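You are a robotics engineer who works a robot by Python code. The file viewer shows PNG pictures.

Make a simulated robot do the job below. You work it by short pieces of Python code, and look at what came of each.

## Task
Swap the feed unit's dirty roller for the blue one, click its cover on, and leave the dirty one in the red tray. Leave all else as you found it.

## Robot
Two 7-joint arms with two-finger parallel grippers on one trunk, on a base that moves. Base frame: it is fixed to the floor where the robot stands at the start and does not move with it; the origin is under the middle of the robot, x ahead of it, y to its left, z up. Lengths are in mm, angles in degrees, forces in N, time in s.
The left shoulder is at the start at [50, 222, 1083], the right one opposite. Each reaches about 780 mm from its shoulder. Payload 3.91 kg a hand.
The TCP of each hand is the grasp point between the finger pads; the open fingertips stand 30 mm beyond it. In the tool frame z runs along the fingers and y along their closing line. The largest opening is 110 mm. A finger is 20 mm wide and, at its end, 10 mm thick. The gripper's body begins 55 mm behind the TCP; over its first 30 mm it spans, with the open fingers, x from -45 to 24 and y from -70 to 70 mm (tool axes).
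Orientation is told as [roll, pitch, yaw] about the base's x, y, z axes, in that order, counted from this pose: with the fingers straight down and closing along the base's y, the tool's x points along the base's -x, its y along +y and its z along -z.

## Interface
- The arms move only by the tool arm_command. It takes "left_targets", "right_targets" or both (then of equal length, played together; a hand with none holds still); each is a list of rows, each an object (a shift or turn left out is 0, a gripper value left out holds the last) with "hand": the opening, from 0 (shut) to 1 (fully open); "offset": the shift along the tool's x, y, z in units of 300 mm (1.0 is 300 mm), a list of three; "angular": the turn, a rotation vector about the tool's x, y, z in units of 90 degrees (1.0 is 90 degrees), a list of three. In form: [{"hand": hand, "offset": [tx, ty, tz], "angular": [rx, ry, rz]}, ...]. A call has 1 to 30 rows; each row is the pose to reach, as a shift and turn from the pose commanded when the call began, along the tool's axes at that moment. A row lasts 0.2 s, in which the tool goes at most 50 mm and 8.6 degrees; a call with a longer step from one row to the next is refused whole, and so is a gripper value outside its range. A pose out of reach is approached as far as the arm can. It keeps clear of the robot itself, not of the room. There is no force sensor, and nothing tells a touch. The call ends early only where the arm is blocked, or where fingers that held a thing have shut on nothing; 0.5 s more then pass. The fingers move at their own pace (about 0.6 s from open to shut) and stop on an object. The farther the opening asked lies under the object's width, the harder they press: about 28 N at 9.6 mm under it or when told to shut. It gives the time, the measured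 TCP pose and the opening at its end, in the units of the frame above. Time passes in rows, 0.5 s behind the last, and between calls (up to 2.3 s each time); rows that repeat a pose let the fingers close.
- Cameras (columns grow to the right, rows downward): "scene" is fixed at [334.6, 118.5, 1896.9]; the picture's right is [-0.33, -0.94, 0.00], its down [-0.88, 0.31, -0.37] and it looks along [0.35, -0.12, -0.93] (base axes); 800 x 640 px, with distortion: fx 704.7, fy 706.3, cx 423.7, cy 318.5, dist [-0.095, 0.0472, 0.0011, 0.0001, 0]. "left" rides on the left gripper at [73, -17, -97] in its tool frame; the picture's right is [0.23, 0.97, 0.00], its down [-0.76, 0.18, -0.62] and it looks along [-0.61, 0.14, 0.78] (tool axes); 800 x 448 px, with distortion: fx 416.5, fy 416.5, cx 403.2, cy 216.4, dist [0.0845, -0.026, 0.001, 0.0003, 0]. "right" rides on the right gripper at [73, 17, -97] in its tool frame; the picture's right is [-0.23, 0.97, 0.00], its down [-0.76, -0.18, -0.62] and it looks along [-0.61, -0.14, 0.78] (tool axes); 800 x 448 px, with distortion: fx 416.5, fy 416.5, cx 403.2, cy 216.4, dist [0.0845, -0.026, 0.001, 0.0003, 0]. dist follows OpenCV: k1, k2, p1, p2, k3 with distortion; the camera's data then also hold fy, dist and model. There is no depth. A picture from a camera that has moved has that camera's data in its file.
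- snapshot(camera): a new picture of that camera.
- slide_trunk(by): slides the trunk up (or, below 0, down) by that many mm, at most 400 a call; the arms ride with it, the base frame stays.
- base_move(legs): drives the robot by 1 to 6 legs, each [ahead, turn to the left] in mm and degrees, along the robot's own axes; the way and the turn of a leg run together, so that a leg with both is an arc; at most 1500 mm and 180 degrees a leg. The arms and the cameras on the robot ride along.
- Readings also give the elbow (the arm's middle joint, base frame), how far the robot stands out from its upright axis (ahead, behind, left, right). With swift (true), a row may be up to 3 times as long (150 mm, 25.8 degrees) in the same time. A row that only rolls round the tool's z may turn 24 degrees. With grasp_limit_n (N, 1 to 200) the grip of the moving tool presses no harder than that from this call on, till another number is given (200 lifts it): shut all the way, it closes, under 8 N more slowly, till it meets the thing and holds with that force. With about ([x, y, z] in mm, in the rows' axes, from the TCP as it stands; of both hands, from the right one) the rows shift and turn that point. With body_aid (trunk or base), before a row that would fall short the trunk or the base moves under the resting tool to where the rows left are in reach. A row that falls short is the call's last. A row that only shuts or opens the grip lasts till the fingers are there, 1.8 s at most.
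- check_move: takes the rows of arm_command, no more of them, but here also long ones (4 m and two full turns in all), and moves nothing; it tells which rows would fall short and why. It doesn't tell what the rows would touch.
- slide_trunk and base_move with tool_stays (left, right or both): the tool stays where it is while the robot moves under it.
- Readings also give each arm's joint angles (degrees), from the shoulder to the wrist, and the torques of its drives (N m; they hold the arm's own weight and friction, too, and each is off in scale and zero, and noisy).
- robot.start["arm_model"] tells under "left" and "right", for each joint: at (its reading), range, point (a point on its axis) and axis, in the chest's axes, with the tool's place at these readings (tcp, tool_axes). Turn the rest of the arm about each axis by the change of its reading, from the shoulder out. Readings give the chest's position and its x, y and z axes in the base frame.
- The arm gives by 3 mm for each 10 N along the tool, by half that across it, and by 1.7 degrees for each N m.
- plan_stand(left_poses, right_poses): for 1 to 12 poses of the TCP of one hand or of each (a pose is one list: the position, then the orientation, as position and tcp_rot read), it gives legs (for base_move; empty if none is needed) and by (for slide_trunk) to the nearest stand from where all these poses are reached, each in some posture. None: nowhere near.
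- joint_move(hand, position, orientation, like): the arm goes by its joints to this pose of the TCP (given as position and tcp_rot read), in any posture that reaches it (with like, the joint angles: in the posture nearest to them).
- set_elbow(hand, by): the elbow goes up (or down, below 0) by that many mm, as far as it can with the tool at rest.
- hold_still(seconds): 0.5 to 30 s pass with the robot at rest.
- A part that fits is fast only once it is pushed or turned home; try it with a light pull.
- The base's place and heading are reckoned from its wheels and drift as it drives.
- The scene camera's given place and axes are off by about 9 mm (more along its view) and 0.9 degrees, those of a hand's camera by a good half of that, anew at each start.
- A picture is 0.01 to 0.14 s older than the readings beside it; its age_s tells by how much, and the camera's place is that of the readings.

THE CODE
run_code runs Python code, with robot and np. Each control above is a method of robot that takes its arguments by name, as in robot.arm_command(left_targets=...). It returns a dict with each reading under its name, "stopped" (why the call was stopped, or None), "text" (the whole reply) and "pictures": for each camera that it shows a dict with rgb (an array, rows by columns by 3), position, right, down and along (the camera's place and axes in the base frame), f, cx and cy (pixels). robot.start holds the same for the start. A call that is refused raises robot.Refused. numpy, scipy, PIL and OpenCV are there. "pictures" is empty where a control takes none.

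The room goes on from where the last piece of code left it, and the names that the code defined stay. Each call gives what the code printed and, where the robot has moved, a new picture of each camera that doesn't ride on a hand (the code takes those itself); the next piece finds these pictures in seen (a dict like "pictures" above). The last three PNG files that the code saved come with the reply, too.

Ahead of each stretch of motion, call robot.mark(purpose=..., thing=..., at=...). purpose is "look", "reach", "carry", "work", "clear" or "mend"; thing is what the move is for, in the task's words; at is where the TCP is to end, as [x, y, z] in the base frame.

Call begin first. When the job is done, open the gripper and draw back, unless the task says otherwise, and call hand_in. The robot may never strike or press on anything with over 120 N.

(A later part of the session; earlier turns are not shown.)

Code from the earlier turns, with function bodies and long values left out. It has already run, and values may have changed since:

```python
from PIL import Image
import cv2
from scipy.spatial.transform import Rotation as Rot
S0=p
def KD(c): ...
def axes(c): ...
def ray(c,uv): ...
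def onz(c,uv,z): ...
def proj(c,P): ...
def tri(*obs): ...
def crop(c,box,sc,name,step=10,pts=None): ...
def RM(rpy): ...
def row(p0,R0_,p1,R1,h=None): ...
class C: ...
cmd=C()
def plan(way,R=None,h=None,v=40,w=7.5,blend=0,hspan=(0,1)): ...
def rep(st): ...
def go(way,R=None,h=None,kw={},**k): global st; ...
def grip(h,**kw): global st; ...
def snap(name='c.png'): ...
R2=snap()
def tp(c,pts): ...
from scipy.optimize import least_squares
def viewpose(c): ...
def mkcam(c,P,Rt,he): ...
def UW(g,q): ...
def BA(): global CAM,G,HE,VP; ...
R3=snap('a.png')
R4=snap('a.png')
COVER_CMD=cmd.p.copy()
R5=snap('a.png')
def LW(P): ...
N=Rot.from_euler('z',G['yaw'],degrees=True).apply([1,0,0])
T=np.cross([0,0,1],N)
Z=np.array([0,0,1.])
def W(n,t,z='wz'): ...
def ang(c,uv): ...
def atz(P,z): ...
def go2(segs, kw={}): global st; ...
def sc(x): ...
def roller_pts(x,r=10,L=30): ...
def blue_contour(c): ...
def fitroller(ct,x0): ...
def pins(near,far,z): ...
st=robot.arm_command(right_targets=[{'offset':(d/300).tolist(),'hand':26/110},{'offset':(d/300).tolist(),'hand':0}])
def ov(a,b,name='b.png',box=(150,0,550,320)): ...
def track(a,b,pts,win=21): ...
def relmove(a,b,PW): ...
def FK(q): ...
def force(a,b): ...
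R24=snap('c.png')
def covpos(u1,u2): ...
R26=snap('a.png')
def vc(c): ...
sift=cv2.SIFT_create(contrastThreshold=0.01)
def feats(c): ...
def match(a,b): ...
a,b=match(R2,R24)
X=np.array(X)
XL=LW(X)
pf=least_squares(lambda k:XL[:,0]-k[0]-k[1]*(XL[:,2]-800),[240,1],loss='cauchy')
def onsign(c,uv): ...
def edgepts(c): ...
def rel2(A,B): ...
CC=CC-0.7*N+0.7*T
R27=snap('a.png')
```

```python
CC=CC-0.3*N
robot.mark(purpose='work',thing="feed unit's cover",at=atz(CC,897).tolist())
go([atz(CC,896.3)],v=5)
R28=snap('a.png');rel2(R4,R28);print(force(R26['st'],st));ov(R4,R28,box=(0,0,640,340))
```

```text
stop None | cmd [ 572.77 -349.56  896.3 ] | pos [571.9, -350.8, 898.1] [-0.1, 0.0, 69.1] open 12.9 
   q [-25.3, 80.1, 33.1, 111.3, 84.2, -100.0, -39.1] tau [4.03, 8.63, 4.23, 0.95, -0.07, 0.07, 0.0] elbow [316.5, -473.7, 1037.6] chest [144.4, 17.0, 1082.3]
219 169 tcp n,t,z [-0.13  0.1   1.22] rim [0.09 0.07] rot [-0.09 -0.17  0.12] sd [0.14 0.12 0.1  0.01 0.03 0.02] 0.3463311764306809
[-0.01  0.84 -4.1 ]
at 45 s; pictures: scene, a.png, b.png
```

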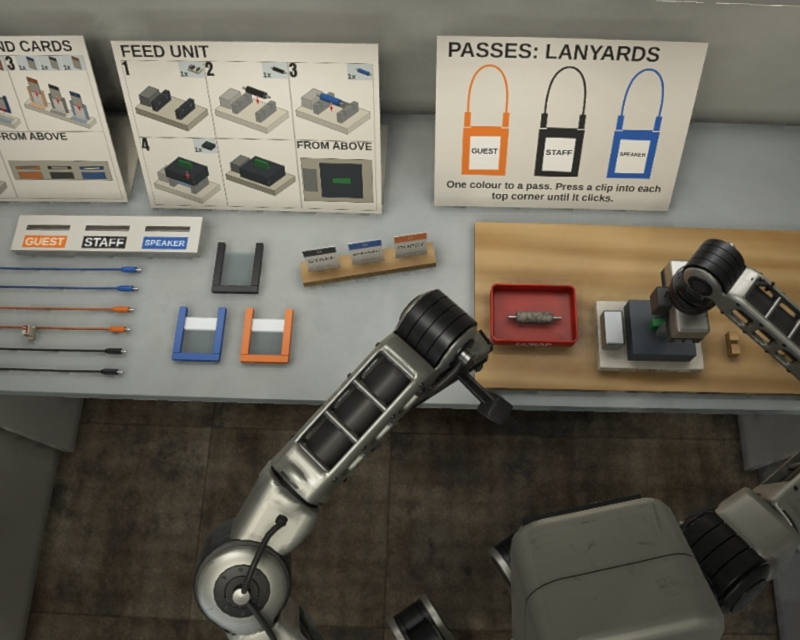

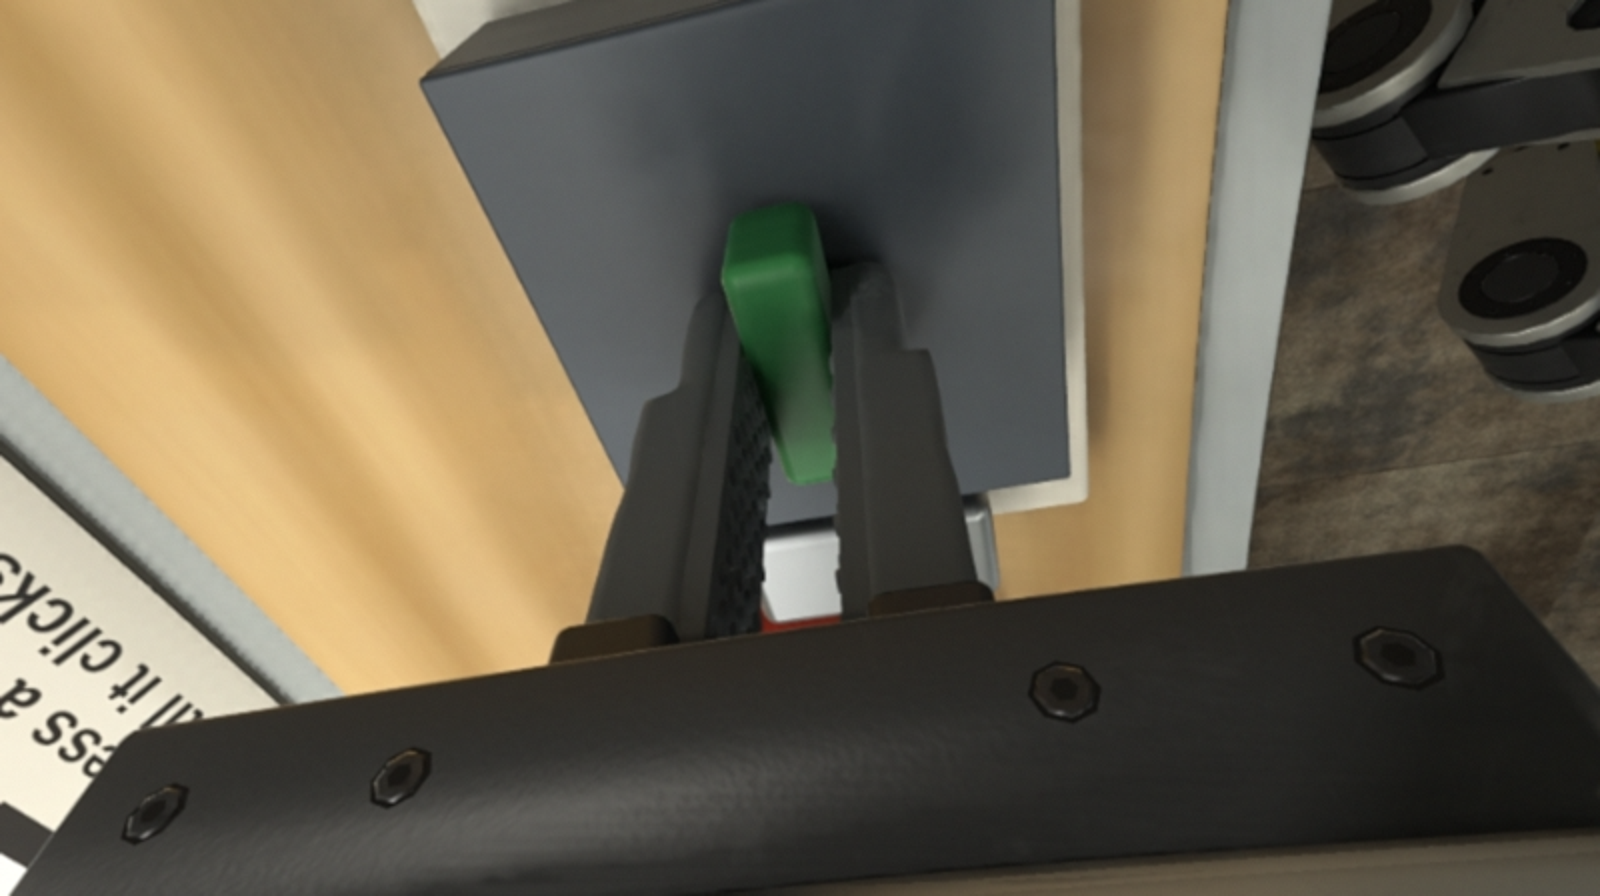

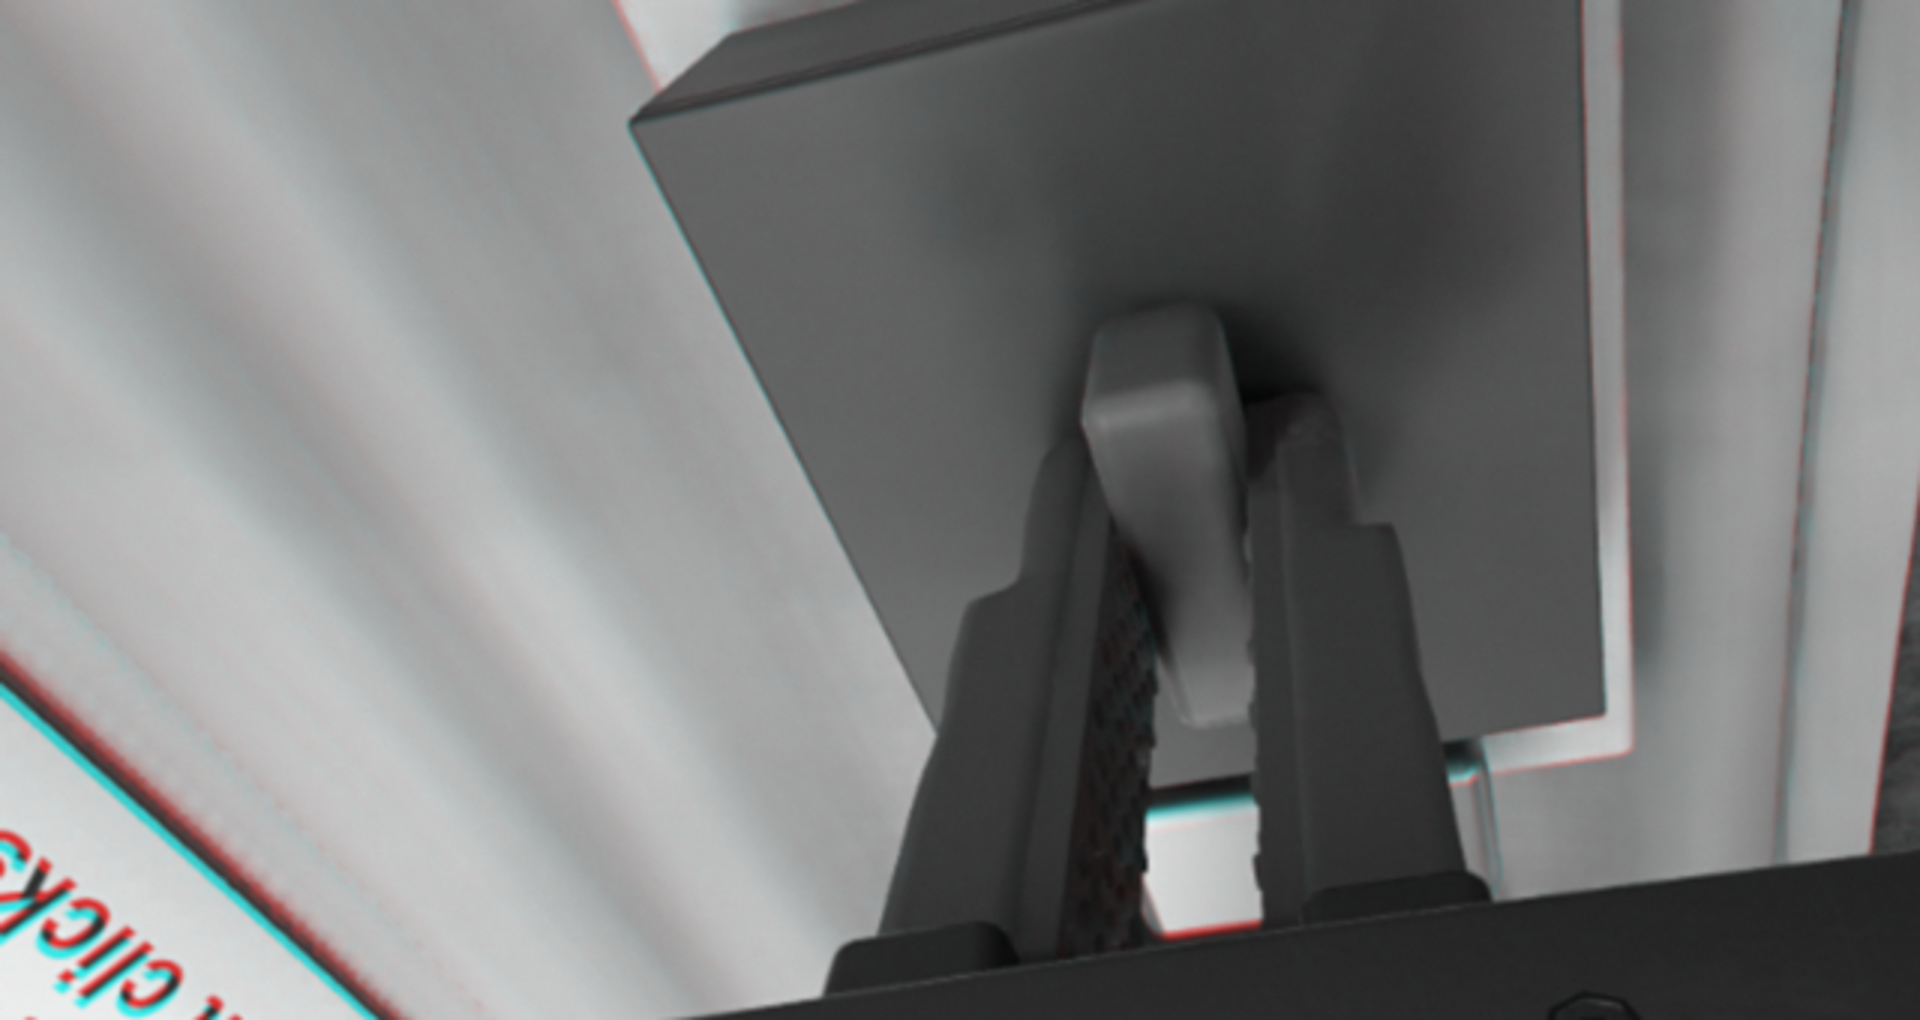

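```python
go([atz(CC,886)],v=4)
R29=snap('a.png');rel2(R4,R29);print(force(R26['st'],st));ov(R4,R29,box=(0,0,640,340))
```

```text
stop None | cmd [ 572.77 -349.56  886.  ] | pos [572.7, -349.8, 895.9] [-0.3, 0.1, 69.1] open 13.0 
   q [-25.4, 80.3, 32.5, 111.1, 84.0, -99.4, -39.3] tau [0.04, 5.92, -0.73, 0.13, 0.12, 0.86, 0.02] elbow [315.3, -475.0, 1038.6] chest [145.4, 17.4, 1082.1]
210 162 tcp n,t,z [-0.09 -0.01 -0.05] rim [ 0.36 -0.09] rot [-0.21 -0.34  0.16] sd [0.15 0.13 0.11 0.02 0.03 0.02] 0.3495435589544608
[  2.67   2.95 -21.28]
at 46 s; pictures: scene, a.png, b.png
```

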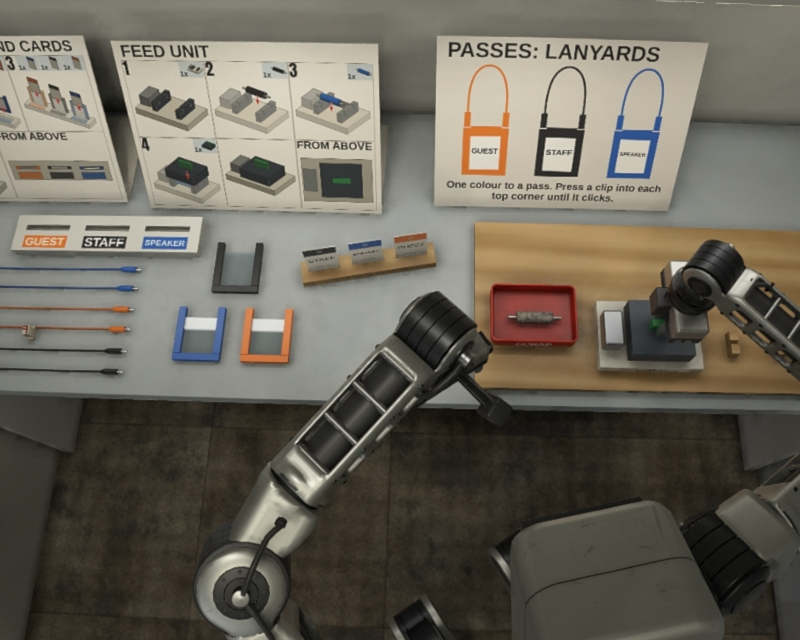

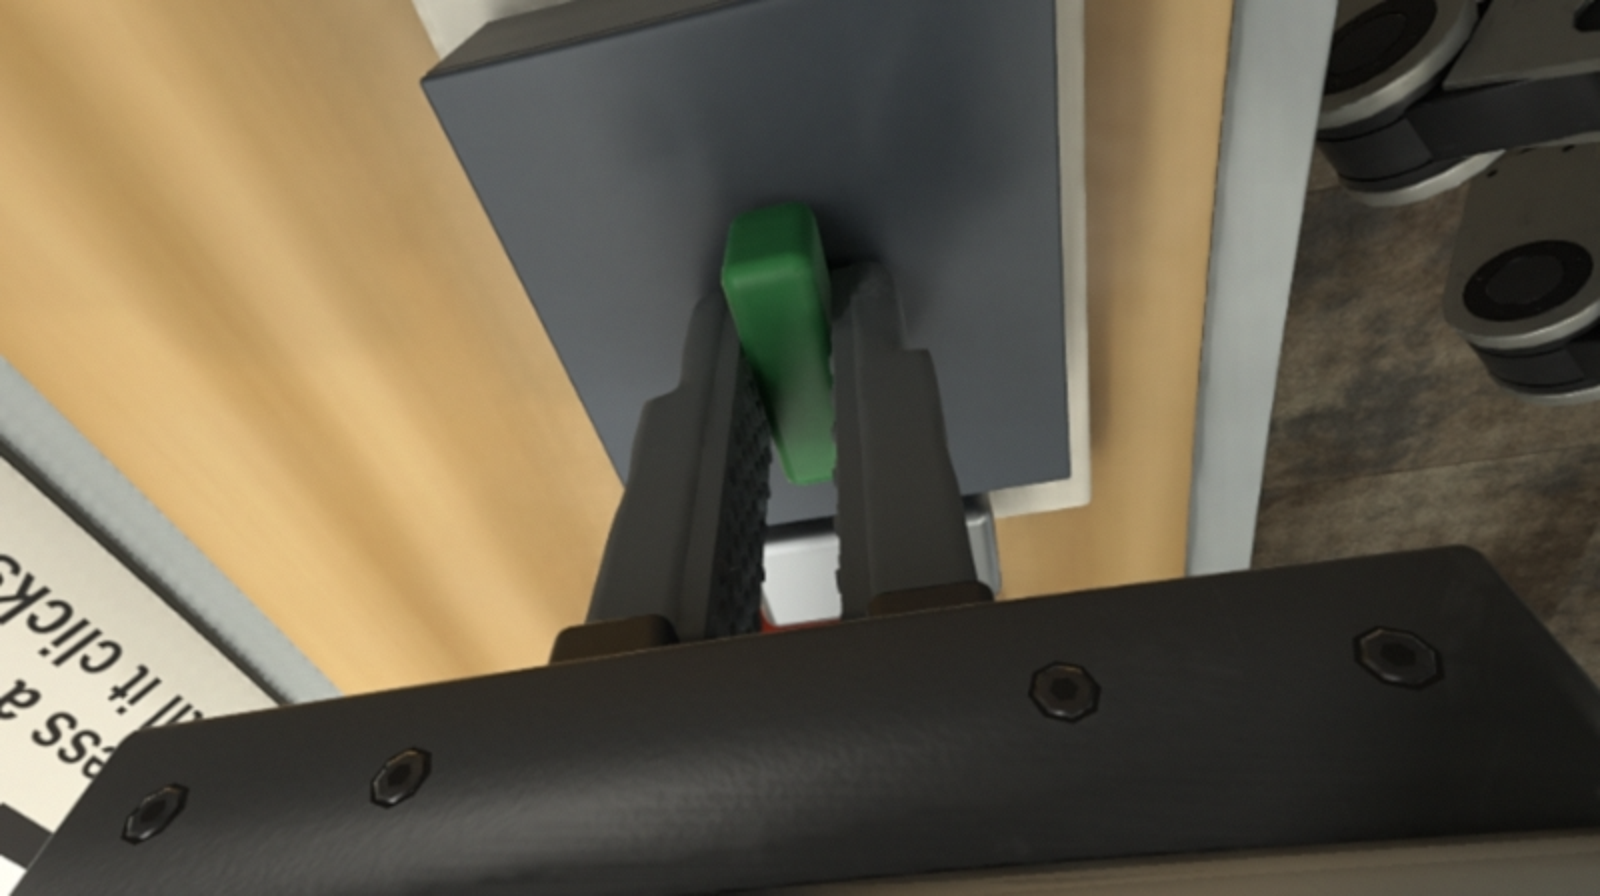

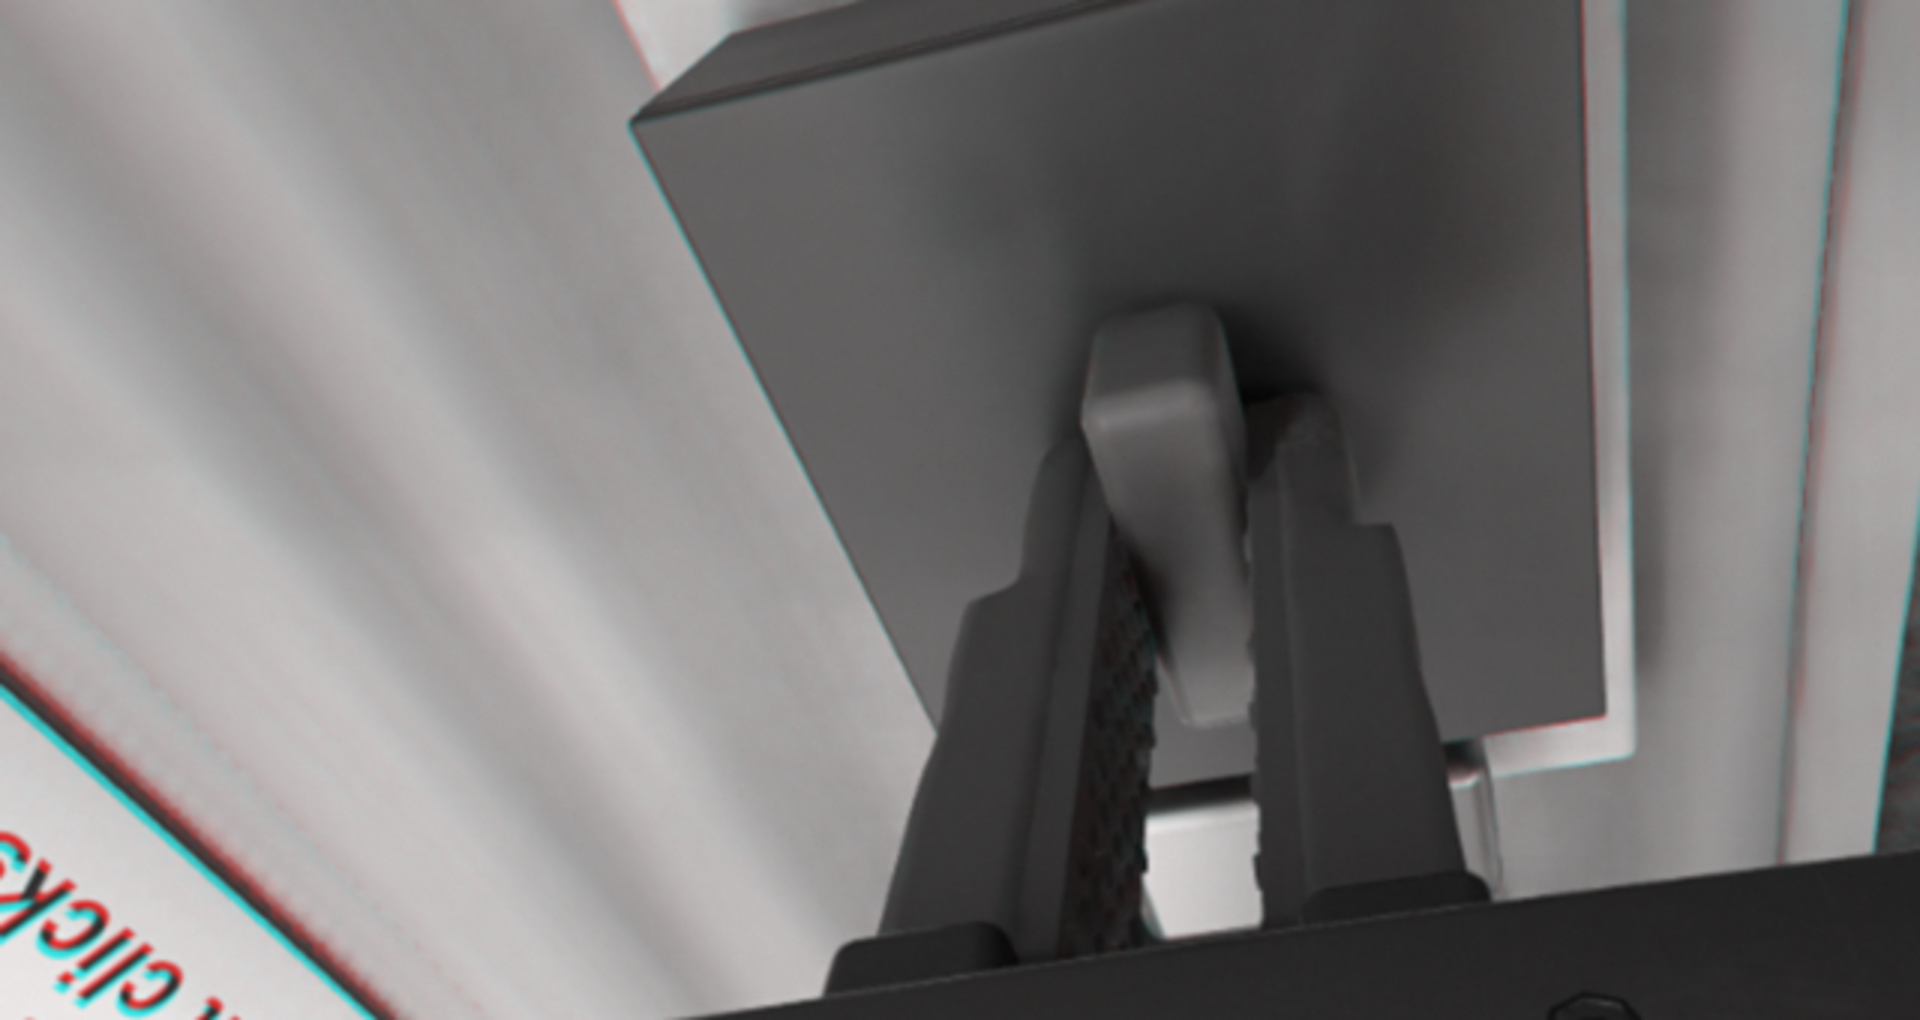

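```python
robot.mark(purpose='work',thing="feed unit's cover",at=atz(CC,897).tolist())
go([atz(CC,899.2)],v=4)
R30=snap('a.png');rel2(R4,R30);print(force(R26['st'],st));ov(R4,R30,box=(0,0,640,340))
```

```text
stop None | cmd [ 572.77 -349.56  899.2 ] | pos [572.7, -349.8, 895.9] [-0.2, 0.1, 69.1] open 13.0 
   q [-25.1, 79.8, 33.0, 111.6, 83.8, -100.2, -39.1] tau [6.69, 10.0, 6.46, 1.26, 0.45, -0.64, 0.0] elbow [315.0, -472.3, 1035.8] chest [146.0, 17.5, 1081.7]
208 155 tcp n,t,z [-0.13 -0.13 -0.04] rim [ 0.26 -0.17] rot [-0.16 -0.3   0.17] sd [0.15 0.14 0.12 0.02 0.03 0.02] 0.3553817646894686
[-2.75 -0.17  5.84]
at 47 s; pictures: scene, a.png, b.png
```

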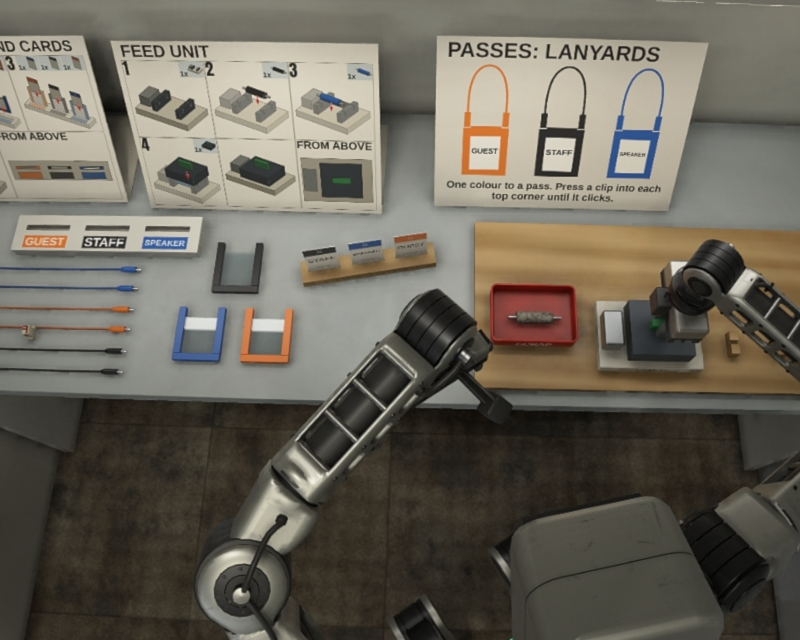

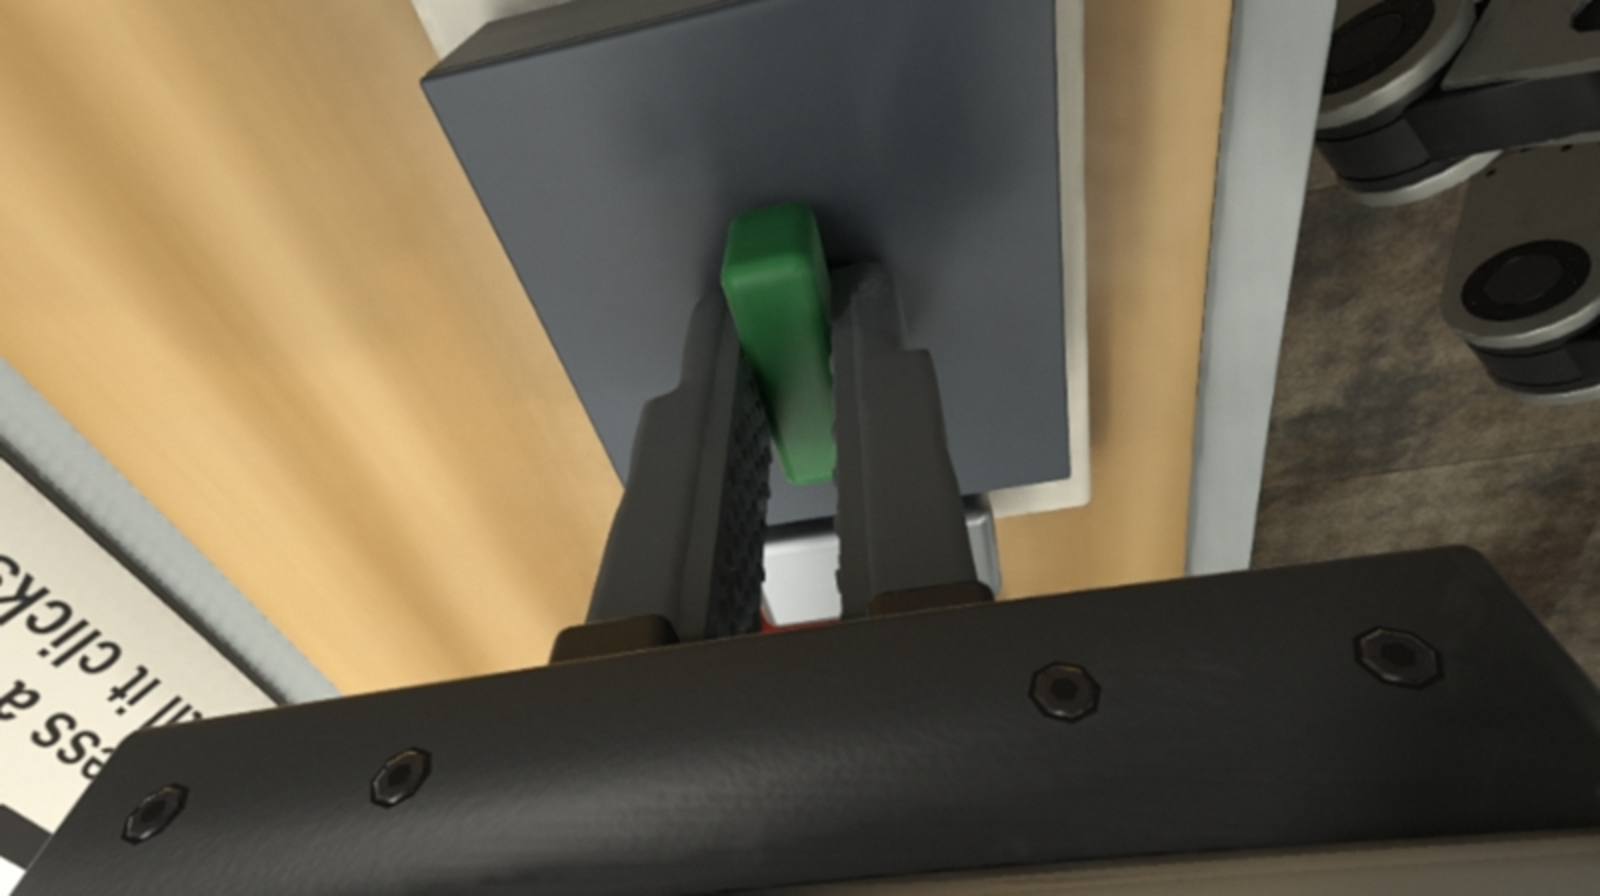

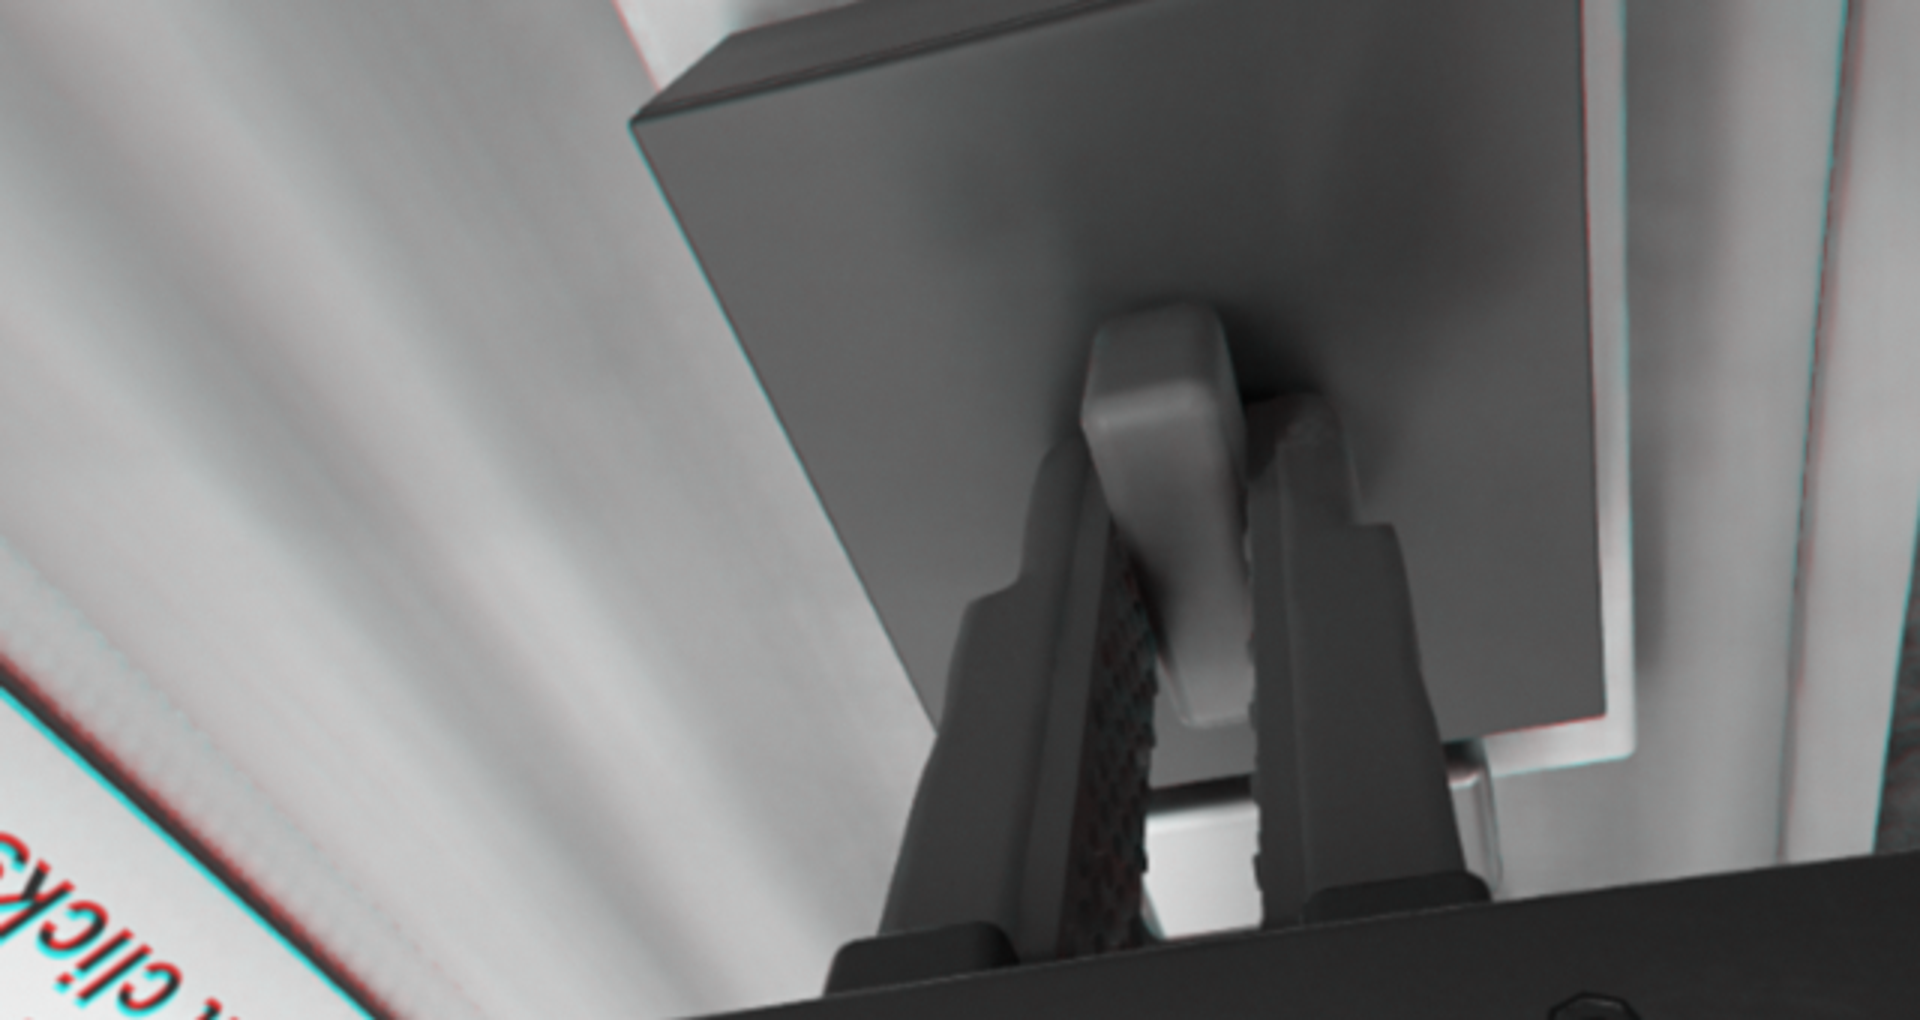

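```python
END=atz(CC-95*N-20*T,1000)
robot.mark(purpose='clear',thing="feed unit's cover",at=END.tolist())
grip(45)
way=[atz(CC,965),END]
print(robot.check_move(right_targets=plan(way,blend=30,v=35)[0])['text'])
go(way,h=110,blend=30,v=35)
R31=snap('a.png')
SF=robot.snapshot(camera='scene')['pictures']['scene']
Image.fromarray(np.vstack([S0['rgb'][260:400,470:800],SF['rgb'][260:400,470:800]])).resize((1320,1120),Image.BICUBIC).save('b.png')
```

```text
stop None | cmd [ 572.77 -349.56  899.2 ] | pos [570.7, -349.5, 897.8] [-0.2, 0.1, 69.1] open 45.1 
   q [-24.9, 79.8, 33.3, 111.7, 84.0, -100.7, -39.0] tau [5.19, 9.74, 4.96, 0.36, 0.1, 0.03, 0.0] elbow [313.8, -473.3, 1041.3] chest [145.8, 15.9, 1082.0]
every row is in reach
stop None | cmd [ 476.82 -334.76 1000.  ] | pos [476.8, -334.4, 997.8] [-0.3, -0.2, 69.0] open 109.8 
   q [-67.7, 74.8, 96.1, 128.2, 103.1, -114.9, -29.6] tau [2.95, 4.08, 3.84, -1.07, 0.04, -0.08, 0.01] elbow [262.0, -484.8, 1061.4] chest [144.8, 17.5, 1081.4]
at 50 s; pictures: scene, a.png, b.png
```

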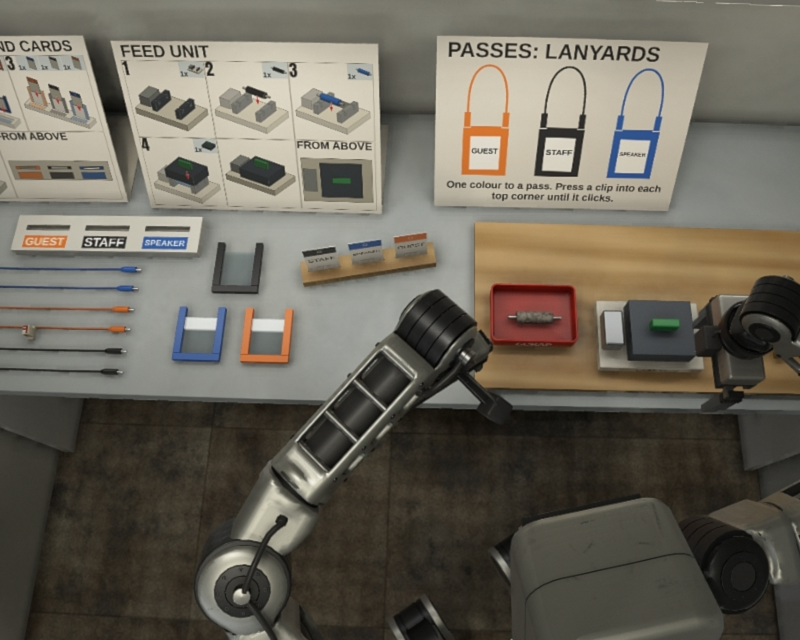

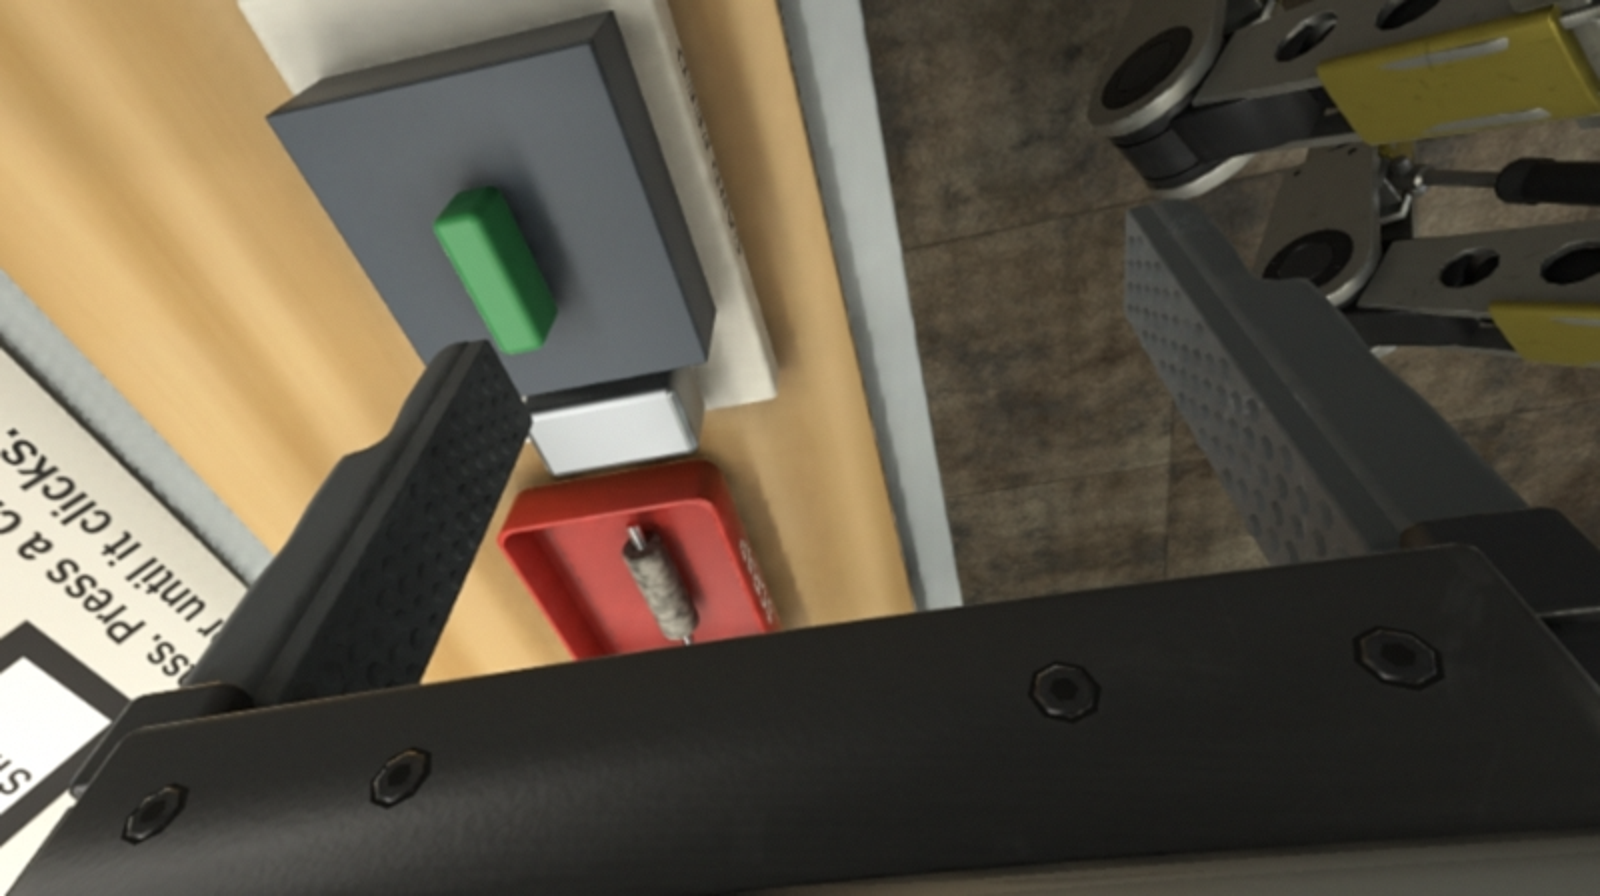

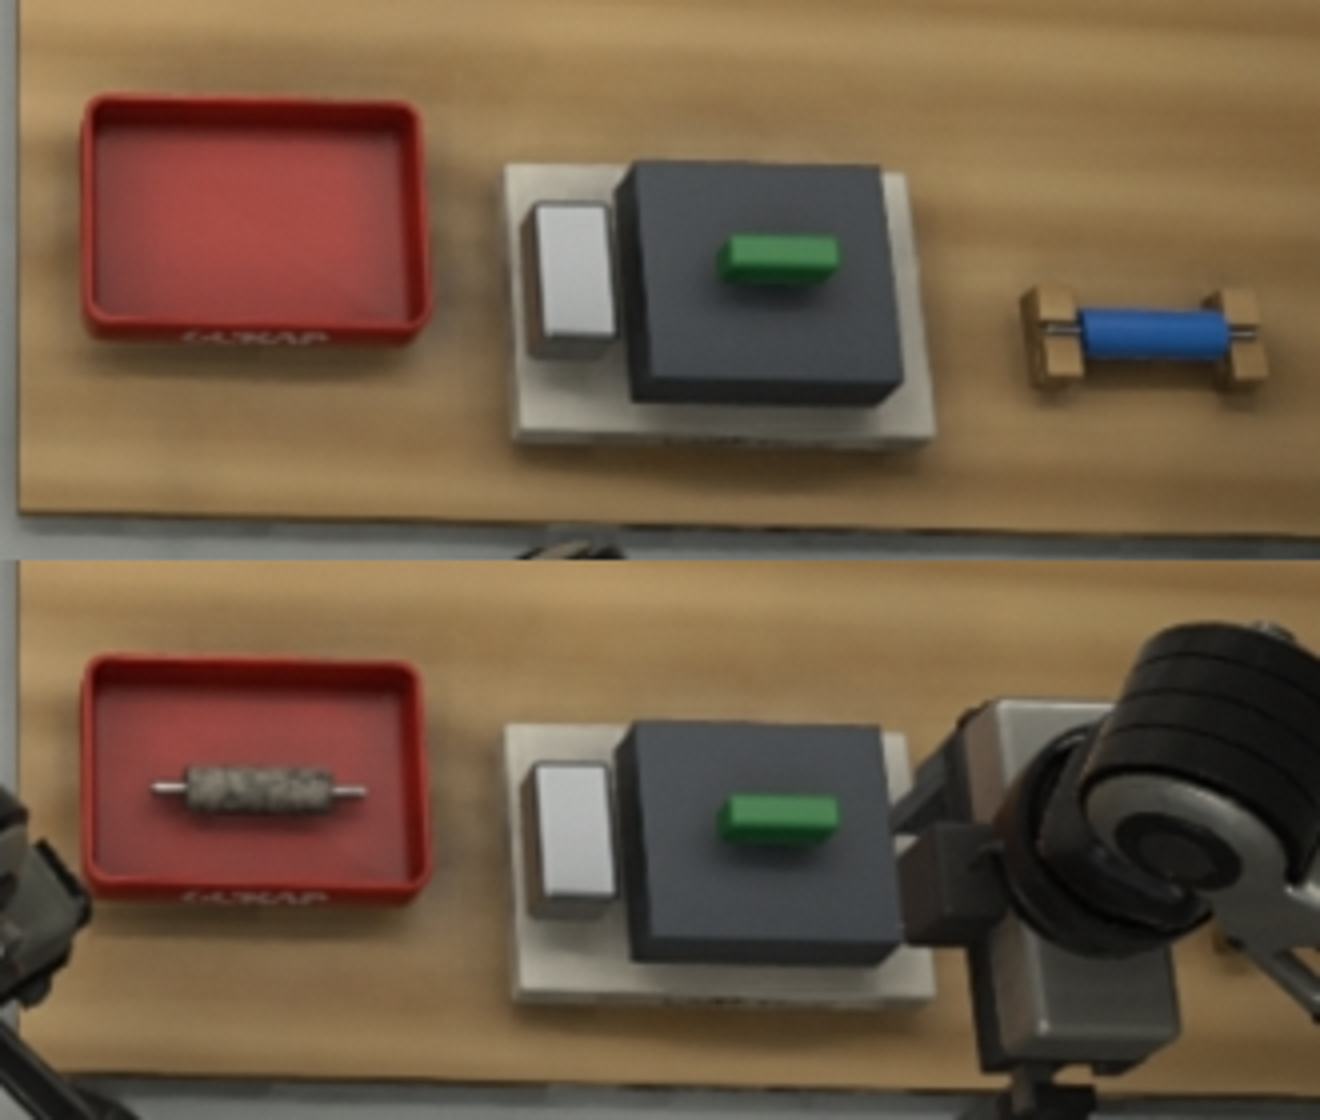

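Request:
hand_in()

```text
Handed in.
```

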